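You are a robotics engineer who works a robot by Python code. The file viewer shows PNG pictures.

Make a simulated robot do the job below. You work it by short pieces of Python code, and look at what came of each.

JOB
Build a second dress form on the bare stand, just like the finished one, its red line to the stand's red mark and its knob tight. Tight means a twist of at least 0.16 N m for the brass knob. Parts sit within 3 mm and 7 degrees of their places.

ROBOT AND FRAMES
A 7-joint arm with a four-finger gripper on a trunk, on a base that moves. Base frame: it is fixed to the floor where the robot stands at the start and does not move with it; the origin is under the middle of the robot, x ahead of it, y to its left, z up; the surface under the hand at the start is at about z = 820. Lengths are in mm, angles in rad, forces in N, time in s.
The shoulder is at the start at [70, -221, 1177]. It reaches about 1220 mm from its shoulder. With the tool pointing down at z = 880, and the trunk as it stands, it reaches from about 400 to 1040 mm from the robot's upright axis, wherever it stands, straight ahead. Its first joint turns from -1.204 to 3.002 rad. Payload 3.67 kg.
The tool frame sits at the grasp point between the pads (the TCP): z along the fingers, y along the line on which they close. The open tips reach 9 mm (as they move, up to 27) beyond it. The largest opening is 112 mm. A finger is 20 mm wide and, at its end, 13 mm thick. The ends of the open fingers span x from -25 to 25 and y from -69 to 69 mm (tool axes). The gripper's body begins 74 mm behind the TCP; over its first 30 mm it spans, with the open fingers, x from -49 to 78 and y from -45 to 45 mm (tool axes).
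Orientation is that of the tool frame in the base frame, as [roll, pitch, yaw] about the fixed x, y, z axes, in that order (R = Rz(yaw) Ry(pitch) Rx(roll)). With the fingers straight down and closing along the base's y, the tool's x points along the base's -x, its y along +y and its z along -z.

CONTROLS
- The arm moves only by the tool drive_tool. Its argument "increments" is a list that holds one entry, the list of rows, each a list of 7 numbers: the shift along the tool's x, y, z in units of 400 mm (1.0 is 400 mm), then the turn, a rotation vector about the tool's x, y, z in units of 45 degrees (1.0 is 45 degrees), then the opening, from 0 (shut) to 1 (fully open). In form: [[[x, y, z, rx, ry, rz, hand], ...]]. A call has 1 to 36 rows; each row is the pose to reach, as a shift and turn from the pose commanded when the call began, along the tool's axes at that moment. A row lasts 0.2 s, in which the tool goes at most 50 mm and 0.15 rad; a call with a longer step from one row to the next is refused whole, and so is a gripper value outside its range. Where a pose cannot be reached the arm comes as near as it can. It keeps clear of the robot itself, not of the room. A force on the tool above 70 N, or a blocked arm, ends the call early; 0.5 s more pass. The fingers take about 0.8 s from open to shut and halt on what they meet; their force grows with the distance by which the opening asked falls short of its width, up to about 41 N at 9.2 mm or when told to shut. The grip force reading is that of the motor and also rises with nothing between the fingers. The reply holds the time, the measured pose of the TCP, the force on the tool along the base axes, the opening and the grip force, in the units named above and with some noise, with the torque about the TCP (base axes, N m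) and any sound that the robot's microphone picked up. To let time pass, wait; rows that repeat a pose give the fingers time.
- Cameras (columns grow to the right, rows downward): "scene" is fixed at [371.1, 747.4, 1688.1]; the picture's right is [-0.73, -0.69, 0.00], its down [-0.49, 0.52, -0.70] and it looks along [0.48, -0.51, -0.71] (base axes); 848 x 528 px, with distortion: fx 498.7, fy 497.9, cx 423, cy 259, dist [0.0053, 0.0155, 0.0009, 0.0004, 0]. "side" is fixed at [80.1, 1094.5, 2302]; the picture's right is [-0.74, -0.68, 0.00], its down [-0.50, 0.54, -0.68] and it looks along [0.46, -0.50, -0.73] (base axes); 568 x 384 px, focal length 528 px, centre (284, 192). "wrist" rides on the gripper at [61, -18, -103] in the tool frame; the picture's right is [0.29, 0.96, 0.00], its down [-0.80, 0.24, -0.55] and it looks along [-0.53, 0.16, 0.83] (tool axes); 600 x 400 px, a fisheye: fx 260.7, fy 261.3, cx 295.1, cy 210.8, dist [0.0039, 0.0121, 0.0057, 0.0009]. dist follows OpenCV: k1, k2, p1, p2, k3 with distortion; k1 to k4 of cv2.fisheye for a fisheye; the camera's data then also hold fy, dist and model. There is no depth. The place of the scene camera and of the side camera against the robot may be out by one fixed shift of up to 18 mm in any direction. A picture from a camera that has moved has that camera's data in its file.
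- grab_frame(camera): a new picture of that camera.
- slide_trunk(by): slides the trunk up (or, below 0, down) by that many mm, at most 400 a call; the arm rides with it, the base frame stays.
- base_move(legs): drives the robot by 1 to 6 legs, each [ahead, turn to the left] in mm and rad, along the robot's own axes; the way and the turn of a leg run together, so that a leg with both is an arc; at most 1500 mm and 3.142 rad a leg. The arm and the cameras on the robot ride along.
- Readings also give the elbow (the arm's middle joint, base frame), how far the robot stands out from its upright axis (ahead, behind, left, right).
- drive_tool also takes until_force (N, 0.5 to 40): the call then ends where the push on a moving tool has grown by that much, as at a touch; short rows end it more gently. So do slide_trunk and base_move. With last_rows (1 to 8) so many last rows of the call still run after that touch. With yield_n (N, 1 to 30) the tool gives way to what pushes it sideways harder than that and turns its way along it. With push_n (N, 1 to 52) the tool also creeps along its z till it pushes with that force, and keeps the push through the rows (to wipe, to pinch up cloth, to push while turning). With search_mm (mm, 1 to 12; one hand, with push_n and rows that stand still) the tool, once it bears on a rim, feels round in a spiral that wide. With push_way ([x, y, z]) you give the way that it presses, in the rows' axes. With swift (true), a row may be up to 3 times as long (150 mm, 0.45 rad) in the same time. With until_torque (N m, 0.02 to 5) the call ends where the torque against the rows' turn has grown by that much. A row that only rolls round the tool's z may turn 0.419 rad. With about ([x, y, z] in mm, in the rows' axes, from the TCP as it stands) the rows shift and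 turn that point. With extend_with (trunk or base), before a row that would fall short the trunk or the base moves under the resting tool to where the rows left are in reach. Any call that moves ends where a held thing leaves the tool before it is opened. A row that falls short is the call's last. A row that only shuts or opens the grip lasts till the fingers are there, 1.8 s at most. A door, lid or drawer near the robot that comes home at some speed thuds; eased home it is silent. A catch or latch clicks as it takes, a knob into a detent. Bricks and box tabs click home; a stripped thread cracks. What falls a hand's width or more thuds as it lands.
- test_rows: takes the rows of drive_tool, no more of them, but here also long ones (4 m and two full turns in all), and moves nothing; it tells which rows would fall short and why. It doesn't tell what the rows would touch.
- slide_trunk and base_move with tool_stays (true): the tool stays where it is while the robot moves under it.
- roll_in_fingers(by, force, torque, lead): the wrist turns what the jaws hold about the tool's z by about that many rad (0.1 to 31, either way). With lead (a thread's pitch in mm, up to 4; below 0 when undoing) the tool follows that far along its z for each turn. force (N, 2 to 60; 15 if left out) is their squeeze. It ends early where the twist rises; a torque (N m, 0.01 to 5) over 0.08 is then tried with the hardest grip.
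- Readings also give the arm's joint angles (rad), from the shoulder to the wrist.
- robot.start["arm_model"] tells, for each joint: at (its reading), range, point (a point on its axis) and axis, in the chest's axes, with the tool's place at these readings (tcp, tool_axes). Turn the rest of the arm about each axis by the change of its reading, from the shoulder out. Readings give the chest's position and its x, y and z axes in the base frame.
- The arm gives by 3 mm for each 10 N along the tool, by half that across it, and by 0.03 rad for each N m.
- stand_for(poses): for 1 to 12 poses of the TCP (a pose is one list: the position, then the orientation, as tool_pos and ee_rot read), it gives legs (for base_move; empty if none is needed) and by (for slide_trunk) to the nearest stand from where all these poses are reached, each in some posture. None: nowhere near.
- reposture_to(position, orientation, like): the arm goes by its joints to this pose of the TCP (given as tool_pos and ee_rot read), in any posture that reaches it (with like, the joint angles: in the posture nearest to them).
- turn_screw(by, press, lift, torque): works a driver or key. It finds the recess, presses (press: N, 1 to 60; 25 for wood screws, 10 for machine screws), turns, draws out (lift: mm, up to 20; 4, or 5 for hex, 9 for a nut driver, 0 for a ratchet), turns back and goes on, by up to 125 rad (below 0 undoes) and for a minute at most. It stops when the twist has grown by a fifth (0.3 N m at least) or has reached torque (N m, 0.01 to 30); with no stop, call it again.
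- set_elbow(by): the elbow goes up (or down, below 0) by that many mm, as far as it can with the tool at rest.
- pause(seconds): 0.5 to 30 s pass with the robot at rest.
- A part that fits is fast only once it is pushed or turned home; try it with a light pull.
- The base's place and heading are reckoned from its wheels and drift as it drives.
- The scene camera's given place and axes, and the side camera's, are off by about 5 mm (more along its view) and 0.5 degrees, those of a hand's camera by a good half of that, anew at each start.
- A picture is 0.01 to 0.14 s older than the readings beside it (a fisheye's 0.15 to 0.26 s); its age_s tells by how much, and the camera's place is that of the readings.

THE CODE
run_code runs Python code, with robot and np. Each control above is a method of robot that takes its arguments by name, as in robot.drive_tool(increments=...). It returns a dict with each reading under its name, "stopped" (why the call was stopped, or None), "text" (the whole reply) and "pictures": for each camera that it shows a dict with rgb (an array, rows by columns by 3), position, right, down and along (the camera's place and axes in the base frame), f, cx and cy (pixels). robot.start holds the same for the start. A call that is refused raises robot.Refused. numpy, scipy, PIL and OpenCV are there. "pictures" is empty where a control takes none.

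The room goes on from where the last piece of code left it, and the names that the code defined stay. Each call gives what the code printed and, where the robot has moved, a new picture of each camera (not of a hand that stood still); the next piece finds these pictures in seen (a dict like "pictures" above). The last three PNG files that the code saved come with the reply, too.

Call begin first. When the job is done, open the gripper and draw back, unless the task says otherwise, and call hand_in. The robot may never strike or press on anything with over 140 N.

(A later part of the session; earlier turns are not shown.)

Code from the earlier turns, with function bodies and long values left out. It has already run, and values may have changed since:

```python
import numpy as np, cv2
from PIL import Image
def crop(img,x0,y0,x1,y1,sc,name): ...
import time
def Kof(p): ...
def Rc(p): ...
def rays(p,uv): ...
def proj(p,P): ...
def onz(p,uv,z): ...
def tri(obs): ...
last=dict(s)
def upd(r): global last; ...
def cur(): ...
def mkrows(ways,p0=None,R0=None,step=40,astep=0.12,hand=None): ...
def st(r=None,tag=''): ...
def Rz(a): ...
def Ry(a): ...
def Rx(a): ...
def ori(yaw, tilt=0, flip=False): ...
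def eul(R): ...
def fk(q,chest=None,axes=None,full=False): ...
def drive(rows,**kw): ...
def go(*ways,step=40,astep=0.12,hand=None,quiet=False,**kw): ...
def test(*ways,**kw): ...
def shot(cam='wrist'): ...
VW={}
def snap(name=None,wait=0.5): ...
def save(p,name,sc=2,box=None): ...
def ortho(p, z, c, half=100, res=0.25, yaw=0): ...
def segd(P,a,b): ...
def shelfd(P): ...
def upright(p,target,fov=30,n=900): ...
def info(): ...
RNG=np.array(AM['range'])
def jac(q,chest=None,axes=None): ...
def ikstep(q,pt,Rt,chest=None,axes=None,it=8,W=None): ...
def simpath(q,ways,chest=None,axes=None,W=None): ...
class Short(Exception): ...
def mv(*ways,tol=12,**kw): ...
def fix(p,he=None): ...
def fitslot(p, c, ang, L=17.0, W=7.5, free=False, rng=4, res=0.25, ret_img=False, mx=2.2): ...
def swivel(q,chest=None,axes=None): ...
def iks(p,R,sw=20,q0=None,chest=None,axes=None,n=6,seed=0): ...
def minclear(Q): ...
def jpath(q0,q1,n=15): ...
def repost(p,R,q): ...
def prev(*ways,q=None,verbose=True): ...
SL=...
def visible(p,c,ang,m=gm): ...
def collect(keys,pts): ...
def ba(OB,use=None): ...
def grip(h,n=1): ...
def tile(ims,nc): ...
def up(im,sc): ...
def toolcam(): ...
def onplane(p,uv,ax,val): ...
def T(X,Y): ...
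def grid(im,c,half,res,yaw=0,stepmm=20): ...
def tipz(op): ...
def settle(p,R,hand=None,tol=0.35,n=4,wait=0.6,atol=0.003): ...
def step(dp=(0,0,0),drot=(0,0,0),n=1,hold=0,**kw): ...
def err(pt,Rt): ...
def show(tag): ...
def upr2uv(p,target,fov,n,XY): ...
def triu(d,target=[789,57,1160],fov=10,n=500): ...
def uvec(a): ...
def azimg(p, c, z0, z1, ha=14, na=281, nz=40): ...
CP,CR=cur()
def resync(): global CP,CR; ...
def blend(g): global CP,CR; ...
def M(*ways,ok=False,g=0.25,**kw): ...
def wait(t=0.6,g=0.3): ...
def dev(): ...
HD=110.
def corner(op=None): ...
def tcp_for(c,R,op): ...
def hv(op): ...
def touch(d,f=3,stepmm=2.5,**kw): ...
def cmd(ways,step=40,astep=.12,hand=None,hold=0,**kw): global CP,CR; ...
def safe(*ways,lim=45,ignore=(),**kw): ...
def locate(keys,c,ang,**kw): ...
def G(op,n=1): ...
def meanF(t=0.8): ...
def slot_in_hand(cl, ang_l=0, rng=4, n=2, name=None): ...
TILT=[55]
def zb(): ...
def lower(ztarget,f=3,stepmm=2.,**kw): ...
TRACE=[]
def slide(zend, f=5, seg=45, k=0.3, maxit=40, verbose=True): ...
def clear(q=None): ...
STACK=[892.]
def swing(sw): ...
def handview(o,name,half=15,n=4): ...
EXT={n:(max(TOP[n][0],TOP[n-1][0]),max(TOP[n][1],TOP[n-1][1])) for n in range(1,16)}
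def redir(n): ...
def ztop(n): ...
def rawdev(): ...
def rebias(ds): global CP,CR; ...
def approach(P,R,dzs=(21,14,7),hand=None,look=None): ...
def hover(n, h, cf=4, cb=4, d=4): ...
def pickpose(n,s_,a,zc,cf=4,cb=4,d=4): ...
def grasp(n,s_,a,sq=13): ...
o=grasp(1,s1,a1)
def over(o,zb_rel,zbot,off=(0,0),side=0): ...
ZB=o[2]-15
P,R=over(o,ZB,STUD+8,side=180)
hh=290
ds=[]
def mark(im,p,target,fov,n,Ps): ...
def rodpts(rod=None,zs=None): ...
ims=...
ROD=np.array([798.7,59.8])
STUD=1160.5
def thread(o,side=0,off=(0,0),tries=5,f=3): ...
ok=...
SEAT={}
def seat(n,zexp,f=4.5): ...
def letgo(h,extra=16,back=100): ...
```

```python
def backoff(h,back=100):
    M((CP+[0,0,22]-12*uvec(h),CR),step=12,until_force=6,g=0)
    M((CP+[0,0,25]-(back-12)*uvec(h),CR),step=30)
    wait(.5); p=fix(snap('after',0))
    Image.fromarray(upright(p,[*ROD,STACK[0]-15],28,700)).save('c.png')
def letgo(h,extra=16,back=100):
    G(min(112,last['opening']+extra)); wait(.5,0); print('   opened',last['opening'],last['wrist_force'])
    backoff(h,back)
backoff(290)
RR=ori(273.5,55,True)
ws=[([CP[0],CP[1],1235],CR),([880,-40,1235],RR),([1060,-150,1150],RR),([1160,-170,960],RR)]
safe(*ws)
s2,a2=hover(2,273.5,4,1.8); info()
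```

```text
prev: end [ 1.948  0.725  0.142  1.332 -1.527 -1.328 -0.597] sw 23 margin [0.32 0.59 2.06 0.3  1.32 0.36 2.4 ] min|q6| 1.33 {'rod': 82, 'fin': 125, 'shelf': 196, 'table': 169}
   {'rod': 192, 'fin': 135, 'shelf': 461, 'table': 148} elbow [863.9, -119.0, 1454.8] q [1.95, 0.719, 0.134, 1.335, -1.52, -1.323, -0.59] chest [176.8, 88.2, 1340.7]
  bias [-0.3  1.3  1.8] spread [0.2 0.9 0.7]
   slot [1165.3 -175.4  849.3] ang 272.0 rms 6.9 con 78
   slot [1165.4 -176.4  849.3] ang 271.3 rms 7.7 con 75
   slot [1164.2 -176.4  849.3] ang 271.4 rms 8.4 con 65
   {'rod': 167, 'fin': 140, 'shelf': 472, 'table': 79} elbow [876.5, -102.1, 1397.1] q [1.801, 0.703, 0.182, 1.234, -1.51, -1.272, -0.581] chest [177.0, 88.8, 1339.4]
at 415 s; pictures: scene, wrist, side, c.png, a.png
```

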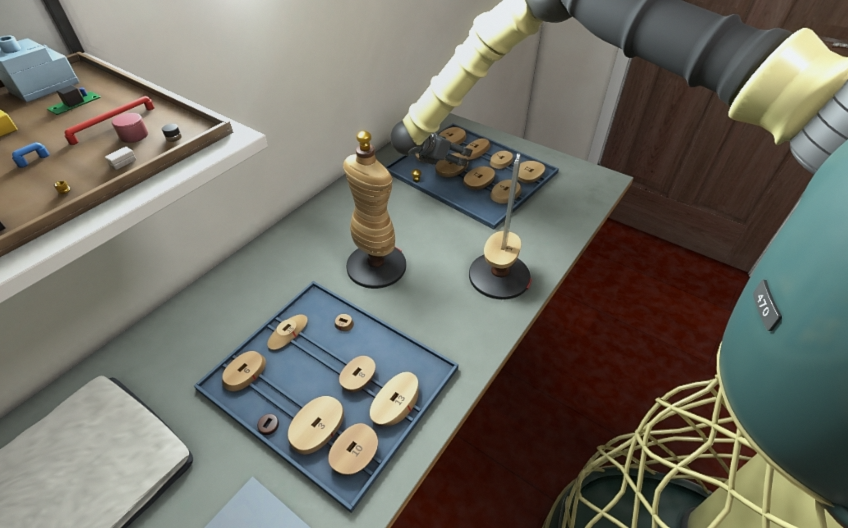

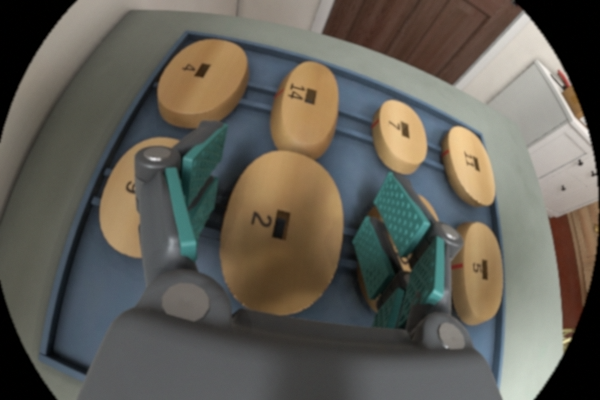

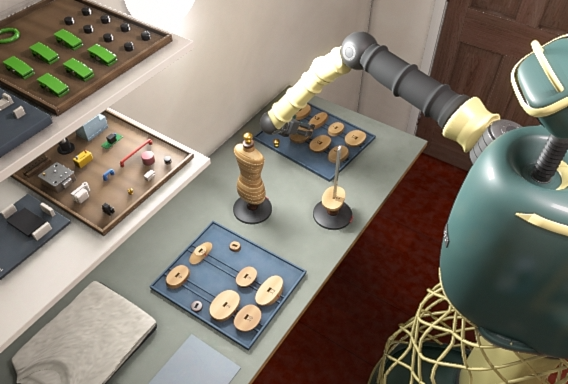

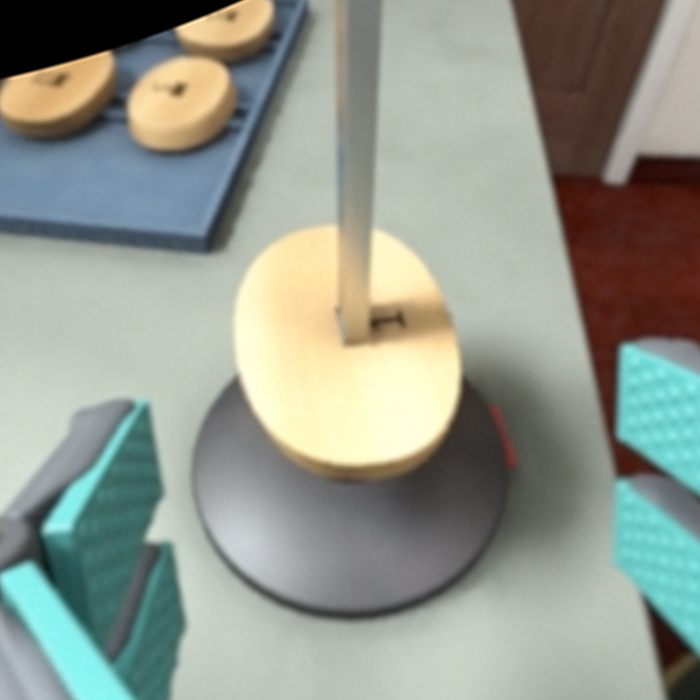

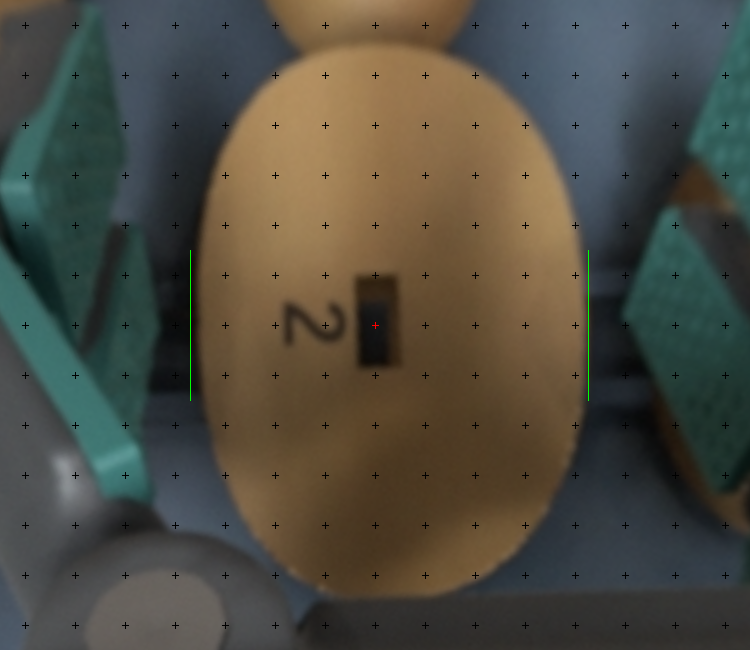

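```python
from scipy.ndimage import gaussian_filter, map_coordinates
from scipy.optimize import minimize
fitslot_old=fitslot
def fitslot(p,c,ang,L=18.5,W=8.6,rng=4,**kw):
    L,W=18.5,8.6; res=.125; c=np.array(c,float); hx,hy=L/2+rng+3,W/2+rng+3
    im=ortho(p,c[2],c,(hx,hy),res,ang).astype(np.float32)
    g=gaussian_filter(np.sqrt(im[...,0]*.6+im[...,1]*.4+5),2.5)
    ga,gb=np.gradient(g); ga,gb=-ga/res,-gb/res      # d/da (forward), d/db (left)
    ta=np.linspace(-L/2+1.2,L/2-1.2,33); tb=np.linspace(-W/2+1.2,W/2-1.2,13)
    pa=np.r_[ta,ta,np.full(13,L/2),np.full(13,-L/2)]; pb=np.r_[np.full(33,W/2),np.full(33,-W/2),tb,tb]
    na=np.r_[np.zeros(66),np.ones(13),-np.ones(13)]; nb=np.r_[np.ones(33),-np.ones(33),np.zeros(26)]
    def vals(x):
        cs,sn=np.cos(np.radians(x[2])),np.sin(np.radians(x[2]))
        a=x[0]+pa*cs-pb*sn; b=x[1]+pa*sn+pb*cs
        ij=[(hx-a)/res-.5,(hy-b)/res-.5]
        return map_coordinates(ga,ij,order=1)*(na*cs-nb*sn)+map_coordinates(gb,ij,order=1)*(na*sn+nb*cs)
    def cost(x):
        v=vals(x); return -np.mean(np.sign(v)*np.sqrt(np.abs(v)+.02))
    best=min(([a,b,t] for a in np.arange(-rng,rng+.01,.7) for b in np.arange(-rng,rng+.01,.7) for t in (-3,0,3)),key=cost)
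    r=minimize(cost,best,method='Nelder-Mead',options=dict(initial_simplex=np.array(best)+np.r_[[[0,0,0]],np.diag([.4,.4,2])],xatol=.01,fatol=1e-5))
    x=r.x; v=vals(x); sides=[v[:33].mean(),v[33:66].mean(),v[66:79].mean(),v[79:].mean()]
    return dict(c=c+Rz(ang)@[x[0],x[1],0],ang=ang+x[2],rms=min(sides),con=-r.fun*100)
for k,c,a in [('last',s2,273.5),('C7',[1166,-177,849],273.5),('C1',[1166,-177,849],273.5),('T5',[1166,-177,849],273.5),('S2',[790.4,368.8,882],99),('K1',[1066.6,-90.4,834],8),('S2',[826,473.7,849],99),('S2',[734.6,461,849],99)]:
    t0=time.time(); print(k,fitslot(fix(VW[k]),c,a),time.time()-t0)
def drawslot(im,half,res):
    hx,hy=half; cv2.rectangle(im,(int((hy-4.3)/res),int((hx-9.25)/res)),(int((hy+4.3)/res),int((hx+9.25)/res)),(255,0,0),1); return im
def slot_in_hand(cl,ang_l=0,rng=3,n=2,name=None):
    ims=[]
    for i in range(n):
        p=dict(shot('wrist')); ims.append(p['rgb'].astype(np.float32))
    p['rgb']=np.mean(ims,0).round().astype(np.uint8); p['tp']=np.zeros(3); p['tR']=ori(0,TILT[0],True); p=fix(p)
    f=fitslot(p,cl,ang_l,rng=rng); o=np.r_[f['c'],f['ang'],f['rms'],f['con']]; slot_in_hand.p=p
    if name: Image.fromarray(drawslot(ortho(p,o[2],o[:2],(35,50),.125,o[3]),(35,50),.125)).save(name)
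    return o
```

```text
last {'c': array([1164.338, -176.867,  849.3  ]), 'ang': np.float64(274.4340396169635), 'rms': np.float64(1.240647209535776), 'con': np.float64(134.78818641718448)} 0.08145761489868164
C7 {'c': array([1165.965, -177.302,  849.   ]), 'ang': np.float64(273.7430355604743), 'rms': np.float64(1.1190090368763523), 'con': np.float64(134.5770579159181)} 0.06016182899475098
C1 {'c': array([1165.871, -177.826,  849.   ]), 'ang': np.float64(273.4005879261888), 'rms': np.float64(2.09686434059945), 'con': np.float64(163.62592773864299)} 0.054740190505981445
T5 {'c': array([1165.6 , -177.04,  849.  ]), 'ang': np.float64(273.14633933778936), 'rms': np.float64(1.9556050933082145), 'con': np.float64(153.03004499101874)} 0.06266045570373535
S2 {'c': array([790.59 , 368.893, 882.   ]), 'ang': np.float64(99.15095533659509), 'rms': np.float64(1.617280037420143), 'con': np.float64(139.34143524692738)} 0.06519818305969238
K1 {'c': array([1066.376,  -90.236,  834.   ]), 'ang': np.float64(8.993327797183133), 'rms': np.float64(2.1767572438995857), 'con': np.float64(150.3196479245143)} 0.05621170997619629
S2 {'c': array([826.077, 472.369, 849.   ]), 'ang': np.float64(101.85536681808046), 'rms': np.float64(1.3832908603339318), 'con': np.float64(138.1378115391897)} 0.06095170974731445
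S2 {'c': array([735.115, 459.241, 849.   ]), 'ang': np.float64(99.59400041289842), 'rms': np.float64(1.328894667255464), 'con': np.float64(139.17107910831666)} 0.05822324752807617
at 415 s; pictures: none, as the robot has not moved
```

```python
def descend(n,s_,a,cf=4,cb=4,d=4,dz=0):
    P,R=pickpose(n,s_,a,s_[2]-14.5+dz,cf,cb,d)
    M((P+[0,0,20],R),g=0); wait(.5,0)
    r=M((P,R),until_force=3.5,step=2,g=0,ok=True)
    print('  down: corner',corner().round(1),'stop' if r['stopped'] else 'free',r['wrist_force'],dev())
    return not r['stopped']
s2=np.array([1165.3,-176.8,849.]); a2=273.5
if descend(2,s2,a2,4,1.8): o=grasp(2,s2,a2)
```

```text
down: corner [1163.9 -173.5  835.5] free [0.1, -0.7, -0.2] (array([ 0.6, -2. ,  0.1]), array([ 1., -3.,  0.]))
  before [  5.467   1.237 -17.633   0.616   1.79  154.929]
  gripped [  6.304   2.42  -17.633   0.78    1.85  156.099] op 77.3 ff 40.6 F [-0.13  0.41  0.87]
  lifted [  6.367   2.36  -17.633   0.8     1.619 152.024] op 77.3 ff 40.8 F [ 0.19  0.07 -0.25]
at 423 s; pictures: scene, wrist, side, b.png
```

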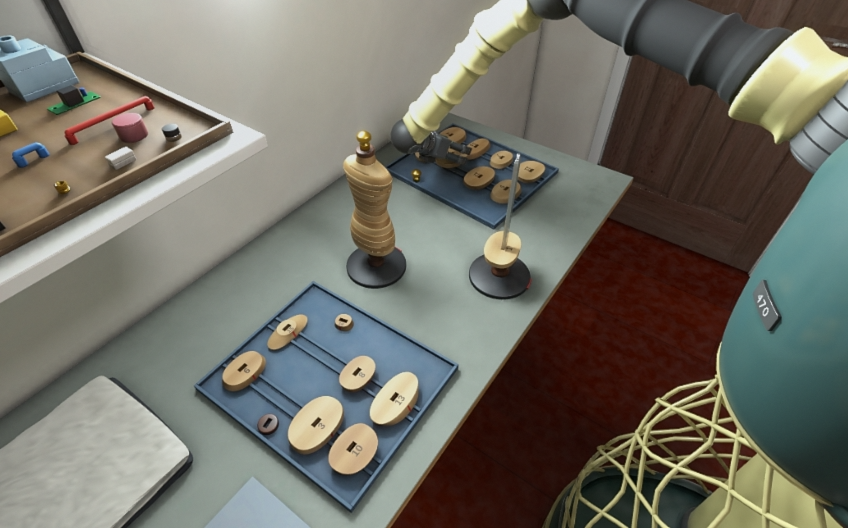

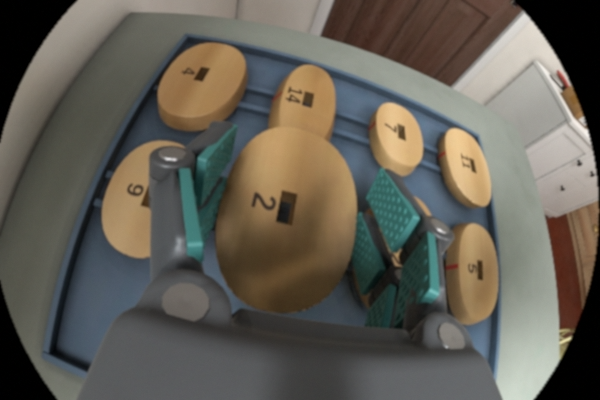

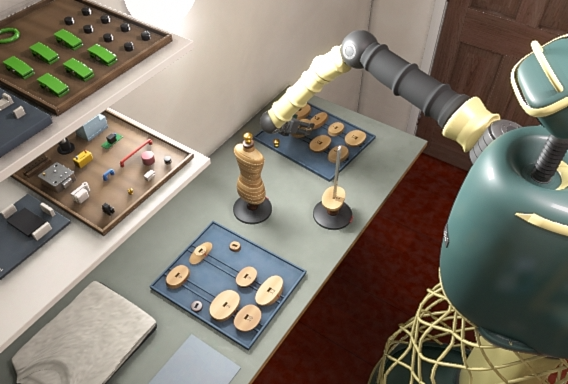

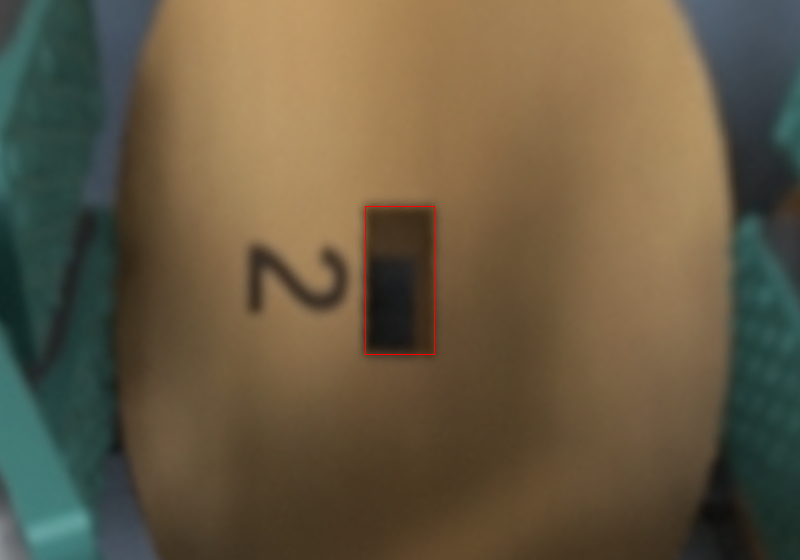

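```python
def safe(*ways,lim=45,ignore=(),**kw):
    Q=prev(*ways); c=minclear(Q[::2])
    bad=[k for k,v in c.items() if v<(lim if k!='table' else 15) and k not in ignore]
    if np.minimum(Q-RNG[:,0],RNG[:,1]-Q).min()<.07: bad.append('joint')
    if np.abs(Q[:,5]).min()<.3: bad.append('wrist')
    if bad: raise Short('preview refuses: %s'%bad)
    r=M(*ways,**kw); info(); return r
TH=15.
def held(o):
    global ZB
    o2=slot_in_hand(o[:3],o[3],name='b.png'); print('  at rod',o2,'op',last['opening'])
    if np.abs(o2[:2]-o[:2]).max()>1 or abs(o2[3]-o[3])>2.5 or last['finger_force']<20: raise Short('slipped?')
    o3=(o+o2)/2; 
    if abs(o3[3])<2.5: o3[3]*=.6
    ZB=o3[2]-TH
    return o3
def place(n,o,side=0,off=(0,0)):
    o=held(o)
    if not thread(o,side,off): handview(o,'a.png'); raise Short('not threaded')
    finish(n,side)
def finish(n,side=0):
    if not slide(STACK[0]+9,verbose=False): raise Short('slide stuck')
    print('  slide forces',np.array([t[3] for t in TRACE[-5:]]).round(1).tolist())
    if not seat(n,STACK[0]): raise Short('not seated')
    STACK[0]=SEAT[n]+TH; letgo(HD+side)
def fromright(o):
    P,R=over(o,o[2]-TH,STUD+35)
    safe((CP+[-15,0,90],CR),([1020,-200,1100],ori(195,55,True)),([900,-100,1225],ori(130,55,True)),(P,R))
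fromright(o); place(2,o)
```

```text
prev: end [ 3.225  0.906 -0.522  2.23   0.146 -0.783  1.176] sw 46 margin [-0.26  1.11  2.    0.28  1.33  0.12  1.83] min|q6| 0.78 {'rod': 96, 'fin': 134, 'shelf': 363, 'table': 106}
Traceback (most recent call last):
  File "code64", line 30, in <module>
    fromright(o); place(2,o)
    ~~~~~~~~~^^^
  File "code64", line 29, in fromright
    safe((CP+[-15,0,90],CR),([1020,-200,1100],ori(195,55,True)),([900,-100,1225],ori(130,55,True)),(P,R))
    ~~~~^^^^^^^^^^^^^^^^^^^^^^^^^^^^^^^^^^^^^^^^^^^^^^^^^^^^^^^^^^^^^^^^^^^^^^^^^^^^^^^^^^^^^^^^^^^^^^^^^
  File "code64", line 7, in safe
    if bad: raise Short('preview refuses: %s'%bad)
            ^^^^^^^^^^^^^^^^^^^^^^^^^^^^^^^^^^^^^^
Short: preview refuses: ['joint']
at 423 s; pictures: none, as the robot has not moved
```

```python
IM=([1000,-210,1080],ori(185,55,True))
def fromright(o):
    P,R=over(o,o[2]-TH,STUD+35)
    safe((CP+[-15,0,90],CR),IM)
    swing(-12)
    safe(([900,-100,1225],ori(130,55,True)),(P,R))
fromright(o); place(2,o)
```

```text
prev: end [ 2.274  1.035  0.049  1.291 -0.648 -1.849  0.196] sw 36 margin [0.69 1.11 2.41 1.11 1.33 0.16 2.42] min|q6| 1.29 {'rod': 177, 'fin': 134, 'shelf': 457, 'table': 106}
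   {'rod': 329, 'fin': 314, 'shelf': 635, 'table': 267} elbow [803.4, -277.2, 1497.8] q [2.276, 0.99, -0.014, 1.297, -0.6, -1.815, 0.161] chest [179.4, 82.5, 1342.0]
 swing 32 -> -12 tool strays 14.0 low 1070.0 {'rod': 279, 'fin': 311, 'shelf': 492, 'table': 252}
  now sw -12 (array([1.3, 0. , 0.1]), array([-0.,  3., -1.]))
 prev: end [ 2.683  0.238 -0.699  2.233  0.991 -1.269  0.327] sw -6 margin [0.28 0.64 1.77 0.28 1.87 0.32 2.67] min|q6| 1.27 {'rod': 110, 'fin': 191, 'shelf': 378, 'table': 279}
   {'rod': 95, 'fin': 187, 'shelf': 363, 'table': 415} elbow [646.6, -37.2, 1775.8] q [2.679, 0.239, -0.698, 2.227, 0.986, -1.274, 0.332] chest [176.0, 87.4, 1341.6]
  at rod [  6.28    2.406 -17.633   1.609   0.022 117.224] op 77.3
  bias [ 1.1 -0.1 -0.9] spread [0.7 0.9 0.6]
  lower: zbot 1145.6 stop F [-0.3, 0.1, -0.6] M [0.0, 0.01, -0.02] [-0.2  0.6  0. ]
   stop at 15.0 below the stud top; mean F [ 0.33 -0.4   0.26] dev across 0.0 along 0.6
  lower: zbot 1145.7 stop F [-0.2, -0.2, 0.4] M [-0.04, 0.0, -0.01] [-0.5  0.8  0. ]
   stop at 14.9 below the stud top; mean F [1.5  0.26 0.52] dev across 0.4 along 0.8
  lower: zbot 1129.4 free F [3.3, 1.5, -0.6] M [0.0, -0.06, -0.03] [ 0.1 -0.3  0.9]
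  slide forces [[-1.8, 0.8, -0.4], [-1.5, -0.7, -0.6], [0.4, -1.1, -1.0], [2.9, 0.6, 0.6], [-0.4, 0.2, -0.6]]
  lower: zbot 917.7 stop F [-1.7, -0.7, 1.9] M [-0.04, 0.09, -0.02] [0.3 2.  0. ]
   seated 2 at 917.6 (expected 915.4) mean F [-1.85  0.1   1.85]
   opened 93.3 [-0.7, 0.5, 0.3]
at 471 s; pictures: scene, wrist, side, b.png, c.png
```

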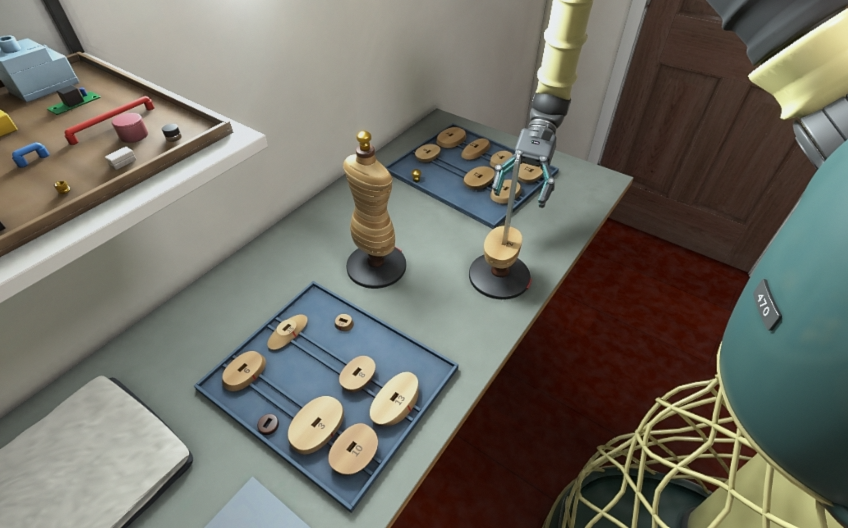

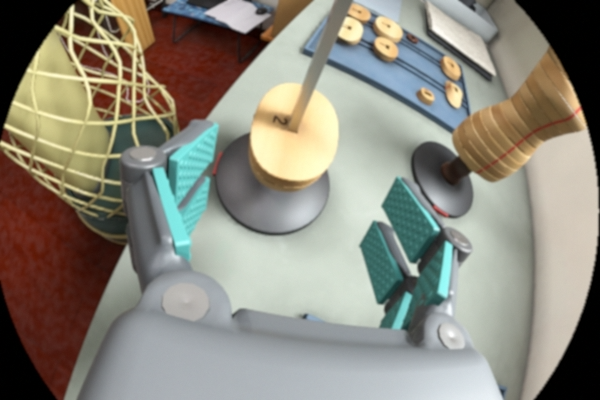

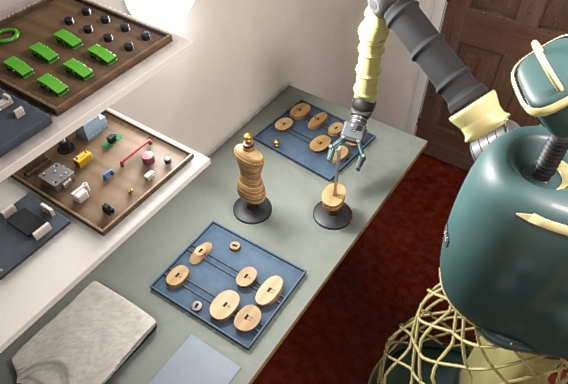

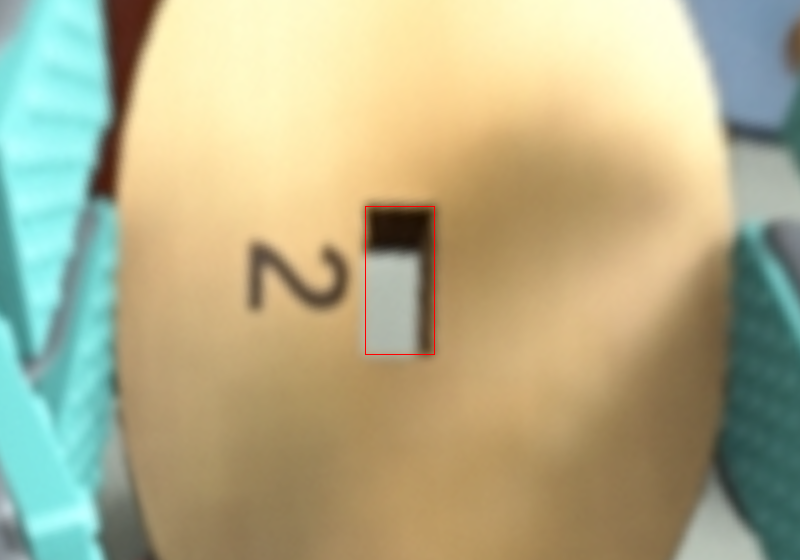

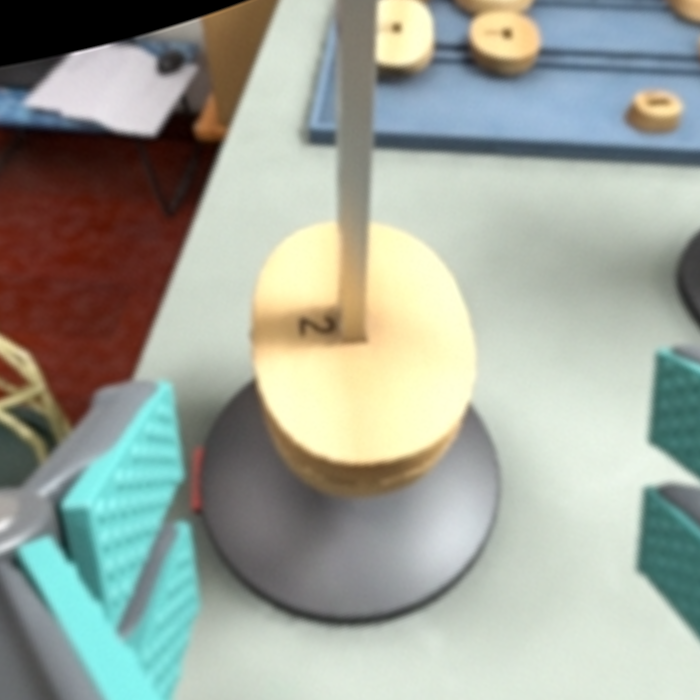

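```python
RL=ori(99.3,55,True)
def toleft(n):
    x,y=SL[str(n)]
    safe(([CP[0],CP[1],1228],CR),([785,200,1228],RL),([min(x,790),380,1180],RL),([min(x,800),min(y,500),1010],RL),([x+3,y-8,950],RL),lim=40)
toleft(3)
G(112); p=fix(snap('g3',.6))
s3=fitslot(p,np.r_[SL['3'],848.7],99.3); print(s3, fitslot(p,np.r_[SL['10'],848.7],99.3))
Image.fromarray(grid(ortho(p,848.7,s3['c']+40*uvec(189.3),(60,90),.15,99.3),0,(60,90),.15,stepmm=10)).save('a.png')
```

```text
prev: end [ 2.013 -0.223  0.007  1.714  2.003 -0.885  0.368] sw -5 margin [0.31 0.18 1.71 0.18 0.86 0.6  2.55] min|q6| 0.89 {'rod': 67, 'fin': 104, 'shelf': 126, 'table': 150}
   {'rod': 244, 'fin': 141, 'shelf': 125, 'table': 137} elbow [703.7, 287.8, 1527.7] q [2.011, -0.169, 0.059, 1.719, 1.983, -0.833, 0.321] chest [175.6, 88.9, 1341.2]
{'c': array([798.526, 590.756, 848.7  ]), 'ang': np.float64(100.04147141682635), 'rms': np.float64(1.6475694530279243), 'con': np.float64(154.13387567398965)} {'c': array([718.617, 575.524, 848.7  ]), 'ang': np.float64(97.39264967309961), 'rms': np.float64(0.09428145830210198), 'con': np.float64(72.81534192624808)}
at 479 s; pictures: scene, wrist, side, a.png
```

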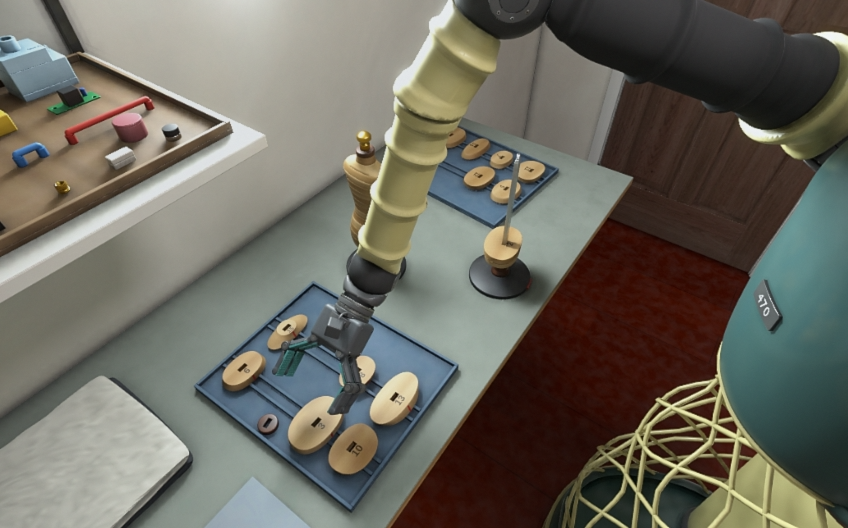

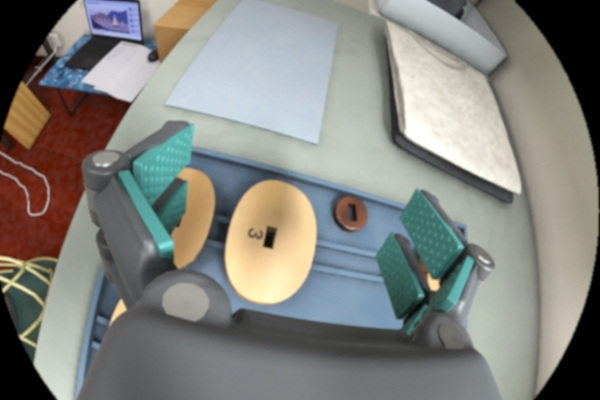

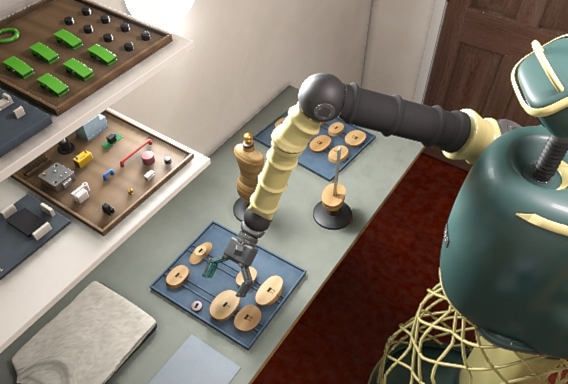

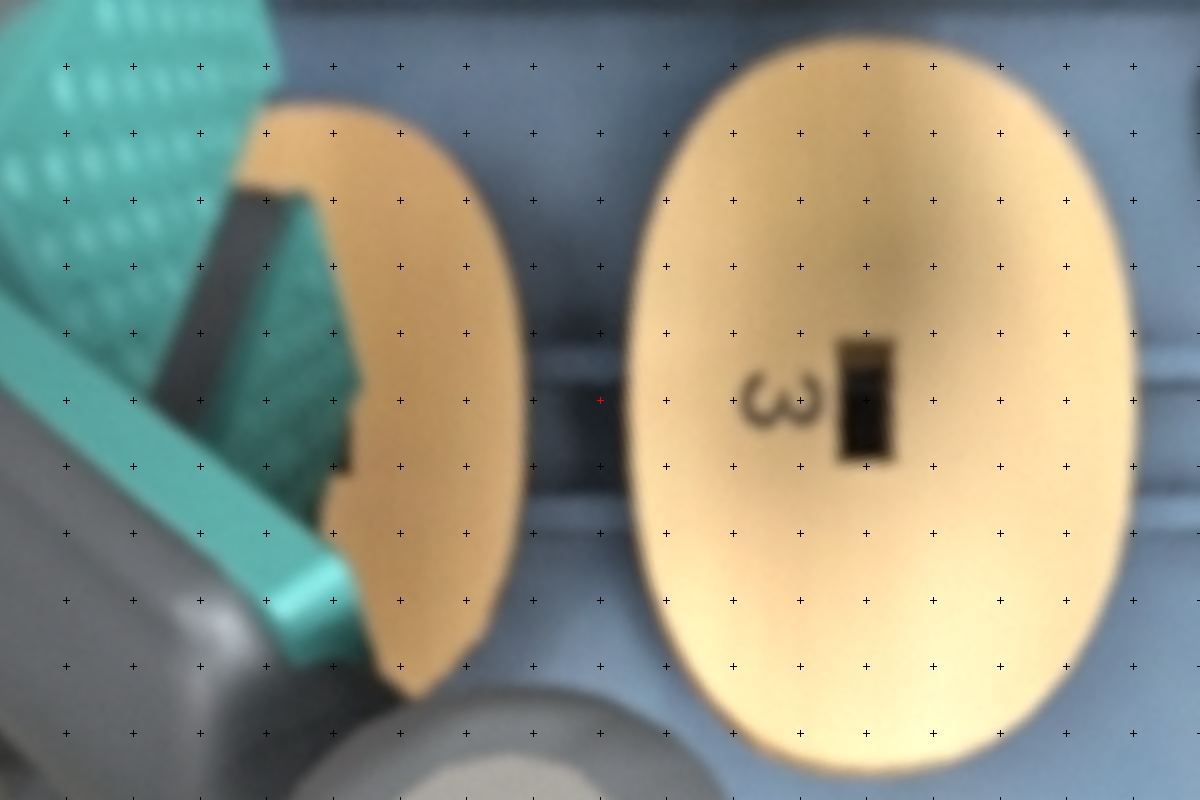

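```python
def pickpose(n,s_,a,zc,cf=4,cb=4,d=4):
    f,b=EXT[n]; R=ori(a,55,True)
    rd=a+90 if np.cos(np.radians(redir(n)-(a+90)))>0 else a-90
    c=np.array(s_)+uvec(rd)*((f+cf)-(b+cb))/2-d*uvec(a)+.6*uvec(a+90); c[2]=zc
    return tcp_for(c,R,f+b-2),R
def ztop(n): return 848.8
def hover(n,h,cf=4,cb=4,d=4):
    f,b=EXT[n]; op=f+b+cf+cb
    s0=np.r_[SL[str(n)],ztop(n)]
    P,R=pickpose(n,s0,h,ztop(n)+7,cf,cb,d)
    fs=[]
    def look():
        p=fix(snap('last',0)); fs.append(fitslot(p,s0,h,rng=4))
    approach(P,R,(24,12,0),hand=hv(op+.4),look=look)
    for q in fs: print('   slot',q['c'].round(1),'ang %.1f minside %.1f score %.0f'%(q['ang'],q['rms'],q['con']))
    sc_=np.mean([q['c'] for q in fs],0); a=np.mean([q['ang'] for q in fs])
    if abs(a-h)<2: a=h
    im=grid(ortho(fix(VW['last']),sc_[2],sc_,(65,75),.2,a),0,(65,75),.2,stepmm=10)
    sg=1 if np.cos(np.radians(redir(n)-(a+90)))>0 else -1
    for y in (sg*f,-sg*b): cv2.line(im,(int((75-y)/.2),250),(int((75-y)/.2),400),(0,255,0),1)
    Image.fromarray(im).save('a.png'); print('   opening',last['opening'],'asked',op)
    if np.std([q['c'] for q in fs],0).max()>1.5 or min(q['con'] for q in fs)<80: raise Short('unsure slot')
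    return sc_,a
SL['3']=s3['c'][:2]
s3,a3=hover(3,99.3,0,3,6)
ok=descend(3,s3,a3,0,3,6)
```

```text
bias [-0.6  0.7 -0.6] spread [1.2 0.5 1.1]
   slot [798.4 593.5 848.8] ang 100.0 minside 2.0 score 154
   slot [800.4 592.1 848.8] ang 100.5 minside 2.4 score 166
   slot [799.4 592.2 848.8] ang 99.9 minside 2.6 score 172
   opening 82.6 asked 82.7
  down: corner [805.4 585.3 833.7] free [0.1, 0.3, 0.3] (array([ 1.1, -1.1, -1.3]), array([ 5., -0., -6.]))
at 487 s; pictures: scene, wrist, side, a.png
```

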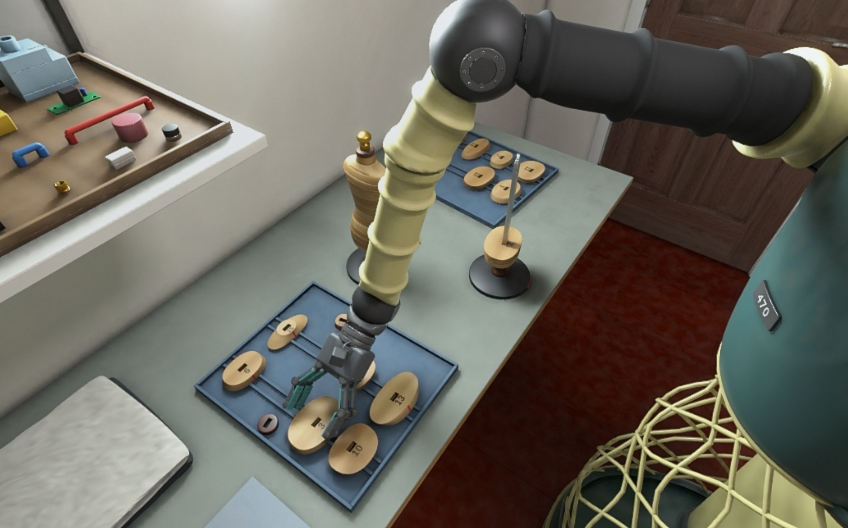

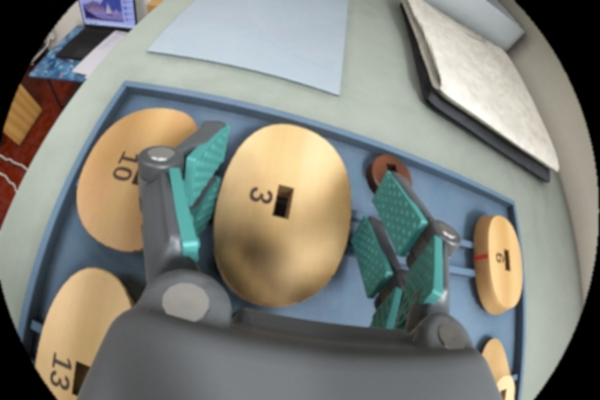

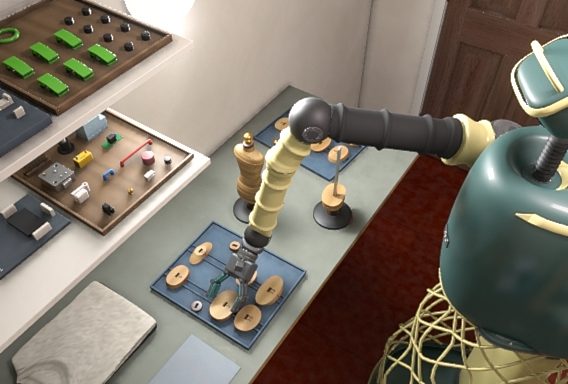

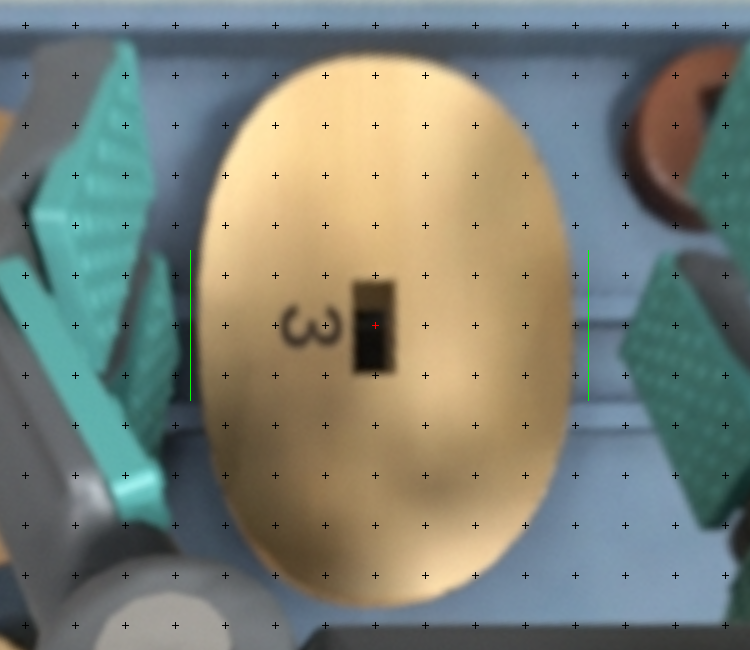

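```python
M((CP+3.5*uvec(a3)+[0,0,.5],CR),step=1.5,until_force=3,g=0)
o=grasp(3,s3,a3)
```

```text
before [  6.233   5.173 -18.269   1.238   2.861 187.084]
  gripped [  7.106   2.38  -18.269   1.236   2.602 180.877] op 77.3 ff 36.4 F [-0.23 -0.49 -0.1 ]
  lifted [  7.043   2.428 -18.269   1.122   2.51  177.775] op 77.3 ff 36.2 F [-0.56 -0.24 -0.62]
at 493 s; pictures: scene, wrist, side, b.png
```

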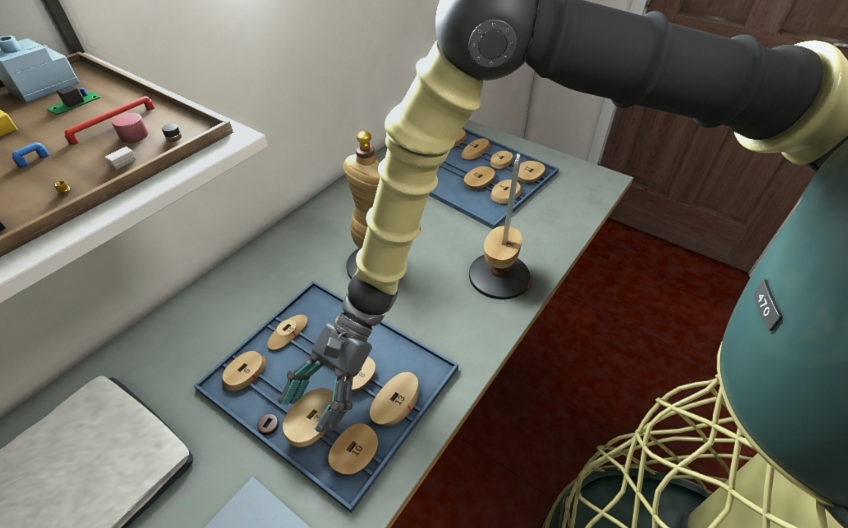

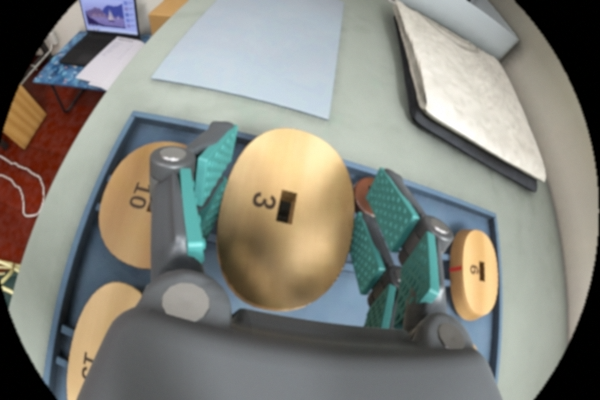

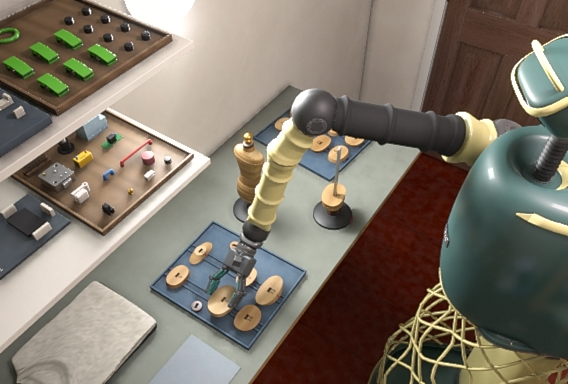

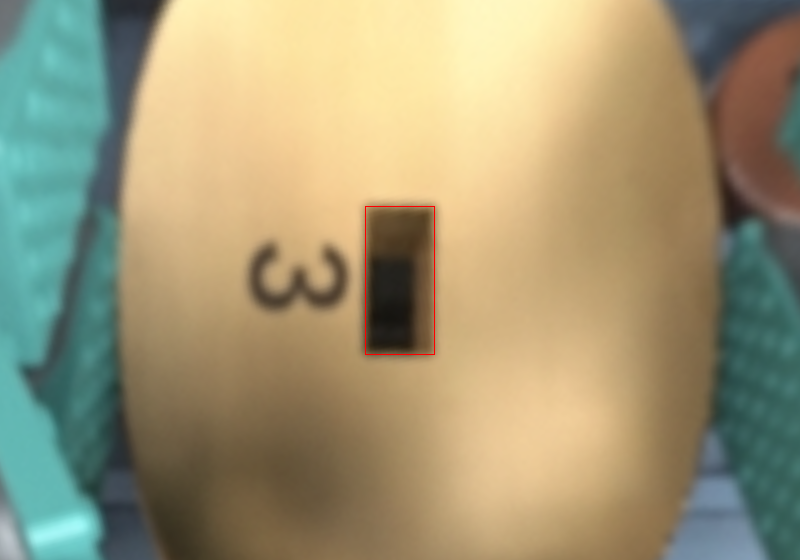

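```python
ROD=np.array([799.0,59.9])
def fromleft(o):
    P,R=over(o,o[2]-TH,STUD+35)
    safe((CP+[0,0,70],CR),([min(CP[0],800),min(CP[1],500),1010],RL),([min(CP[0],790),385,1180],RL),([785,250,1232],RL),(P,R),lim=40)
fromleft(o); place(3,o)
```

```text
prev: end [ 2.699  0.263 -0.692  2.226  0.974 -1.249  0.348] sw -5 margin [0.27 0.24 1.87 0.21 0.88 0.76 2.56] min|q6| 0.82 {'rod': 69, 'fin': 104, 'shelf': 117, 'table': 109}
   {'rod': 98, 'fin': 188, 'shelf': 370, 'table': 413} elbow [647.1, -49.5, 1777.3] q [2.691, 0.265, -0.705, 2.222, 0.976, -1.262, 0.339] chest [176.1, 88.2, 1341.0]
  at rod [  6.67    2.554 -18.269  -0.295   0.356 135.909] op 77.3
  bias [-0.6 -1.2 -1.8] spread [0.6 0.5 0.7]
  lower: zbot 1131.8 stop F [-0.4, -0.9, 0.2] M [0.02, -0.02, -0.04] [-0.3  1.1  0. ]
   stop at 28.7 below the stud top; mean F [ 0.24 -1.22 -0.58] dev across -0.1 along 1.1
  lower: zbot 1128.2 free F [0.0, -0.8, 0.0] M [0.0, -0.01, 0.02] [-0.3  2.  -0.3]
  slide forces [[-0.1, 0.3, -0.4], [0.1, 0.2, -0.7], [2.7, 0.6, -1.2], [-1.5, 0.0, -0.9], [-0.2, 0.1, -0.4]]
  lower: zbot 932.1 stop F [-0.6, 0.5, 1.8] M [-0.03, 0.04, 0.02] [-0.1  0.2  0. ]
   seated 3 at 932.1 (expected 932.6) mean F [ 0.23 -0.48  2.14]
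   opened 92.7 [-0.1, -0.7, -0.2]
at 530 s; pictures: scene, wrist, side, b.png, c.png
```

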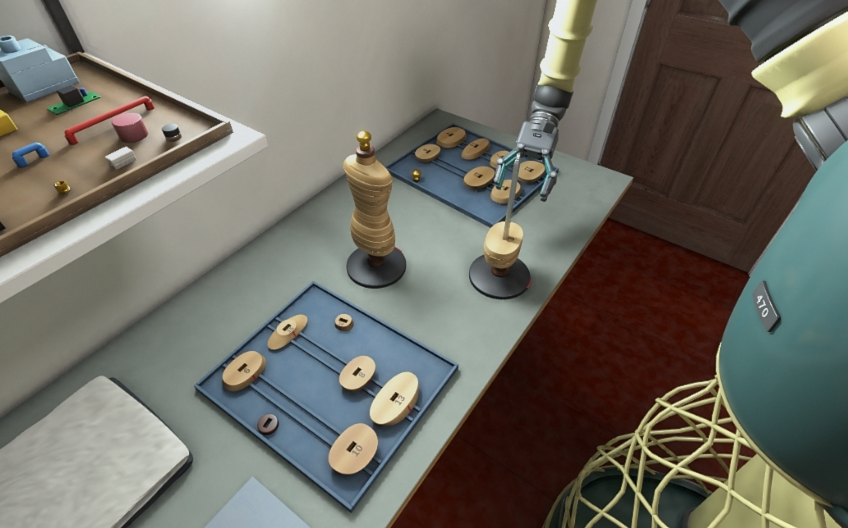

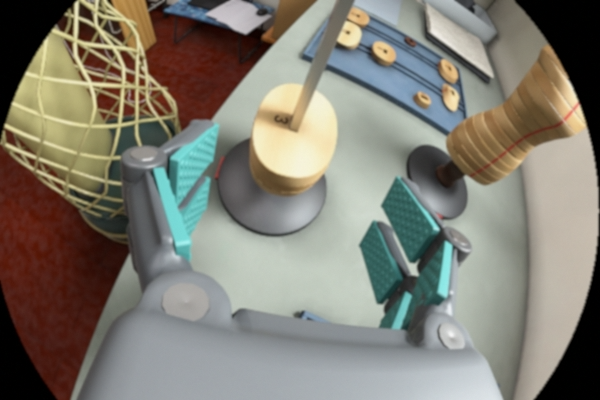

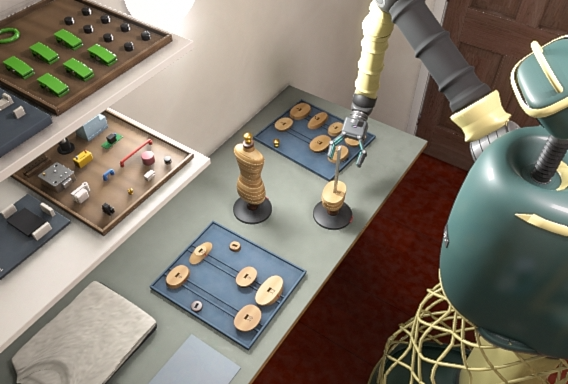

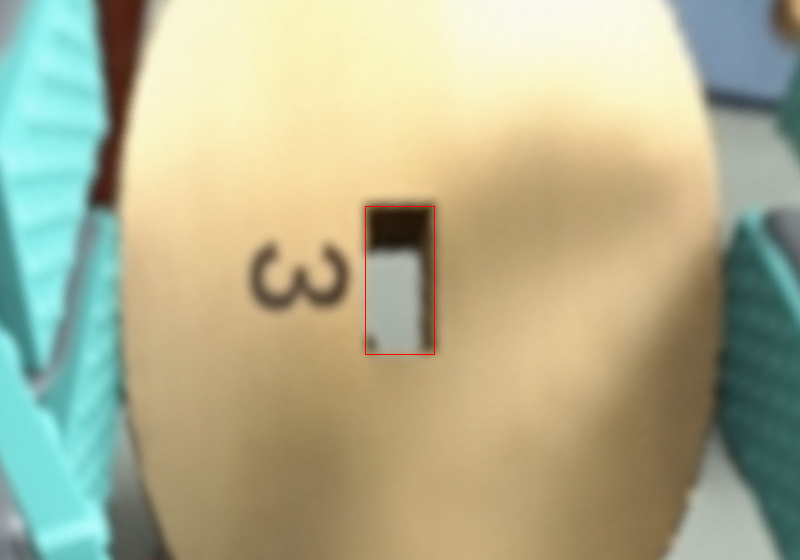

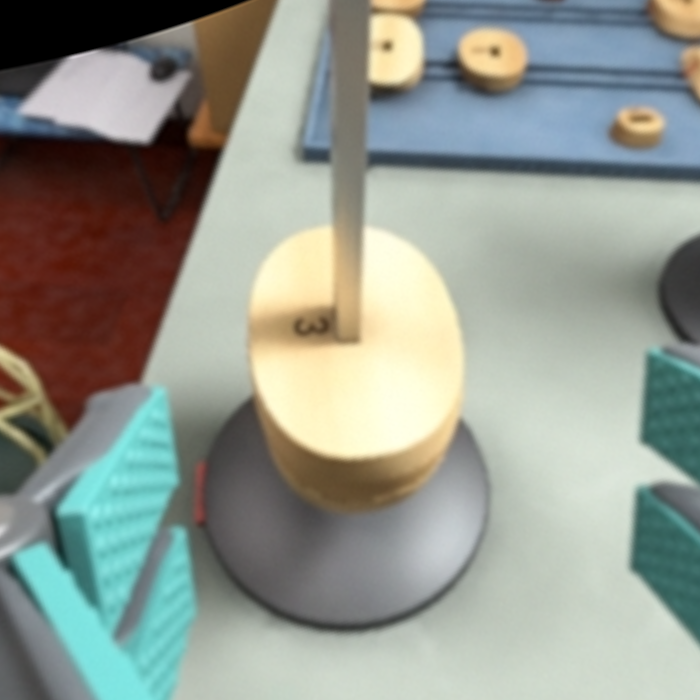

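```python
def toright(n,sw=25):
    x,y=SL[str(n)]
    safe(([CP[0]+20,CP[1]-40,max(CP[2],1040)],CR),IM)
    swing(sw)
    safe(([(x+1000)/2,(y-200)/2,1020],ori(240,55,True)),([x-3,y+8,950],RR))
toright(4)
s_,a_=hover(4,273.5,3,4,2); info()
```

```text
prev: end [ 2.075  0.519 -0.593  1.293  0.006 -1.661 -0.358] sw -17 margin [0.6  0.92 1.85 0.51 1.92 0.34 2.64] min|q6| 1.18 {'rod': 140, 'fin': 208, 'shelf': 471, 'table': 210}
   {'rod': 268, 'fin': 309, 'shelf': 466, 'table': 267} elbow [843.5, -57.4, 1527.8] q [2.073, 0.52, -0.592, 1.293, 0.01, -1.66, -0.358] chest [176.7, 88.2, 1340.8]
 swing -17 -> 25 tool strays 13.0 low 1072.0 {'rod': 268, 'fin': 309, 'shelf': 466, 'table': 255}
  now sw 22 (array([-0.6, -0.8,  1.1]), array([-1.,  5., -4.]))
 prev: end [ 1.758  0.695  0.004  0.9   -1.284 -1.15  -0.929] sw 7 margin [0.74 1.1  2.44 0.87 1.58 0.23 2.07] min|q6| 1.15 {'rod': 186, 'fin': 248, 'shelf': 513, 'table': 138}
   {'rod': 181, 'fin': 246, 'shelf': 508, 'table': 137} elbow [874.5, -102.9, 1379.9] q [1.768, 0.691, -0.014, 0.904, -1.272, -1.148, -0.935] chest [177.2, 89.0, 1333.5]
  bias [ 0.4  0.1 -0.4] spread [0.8 0.7 0.3]
   slot [1266.9 -288.   848.8] ang 273.9 minside 1.6 score 138
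   slot [1267.4 -287.8  848.8] ang 274.1 minside 1.6 score 139
   slot [1266.8 -289.   848.8] ang 274.3 minside 1.8 score 143
   opening 83.5 asked 84
   {'rod': 138, 'fin': 229, 'shelf': 497, 'table': 75} elbow [878.0, -91.2, 1317.9] q [1.618, 0.675, 0.026, 0.791, -1.218, -1.115, -0.944] chest [177.2, 89.1, 1333.5]
at 545 s; pictures: scene, wrist, side, a.png
```

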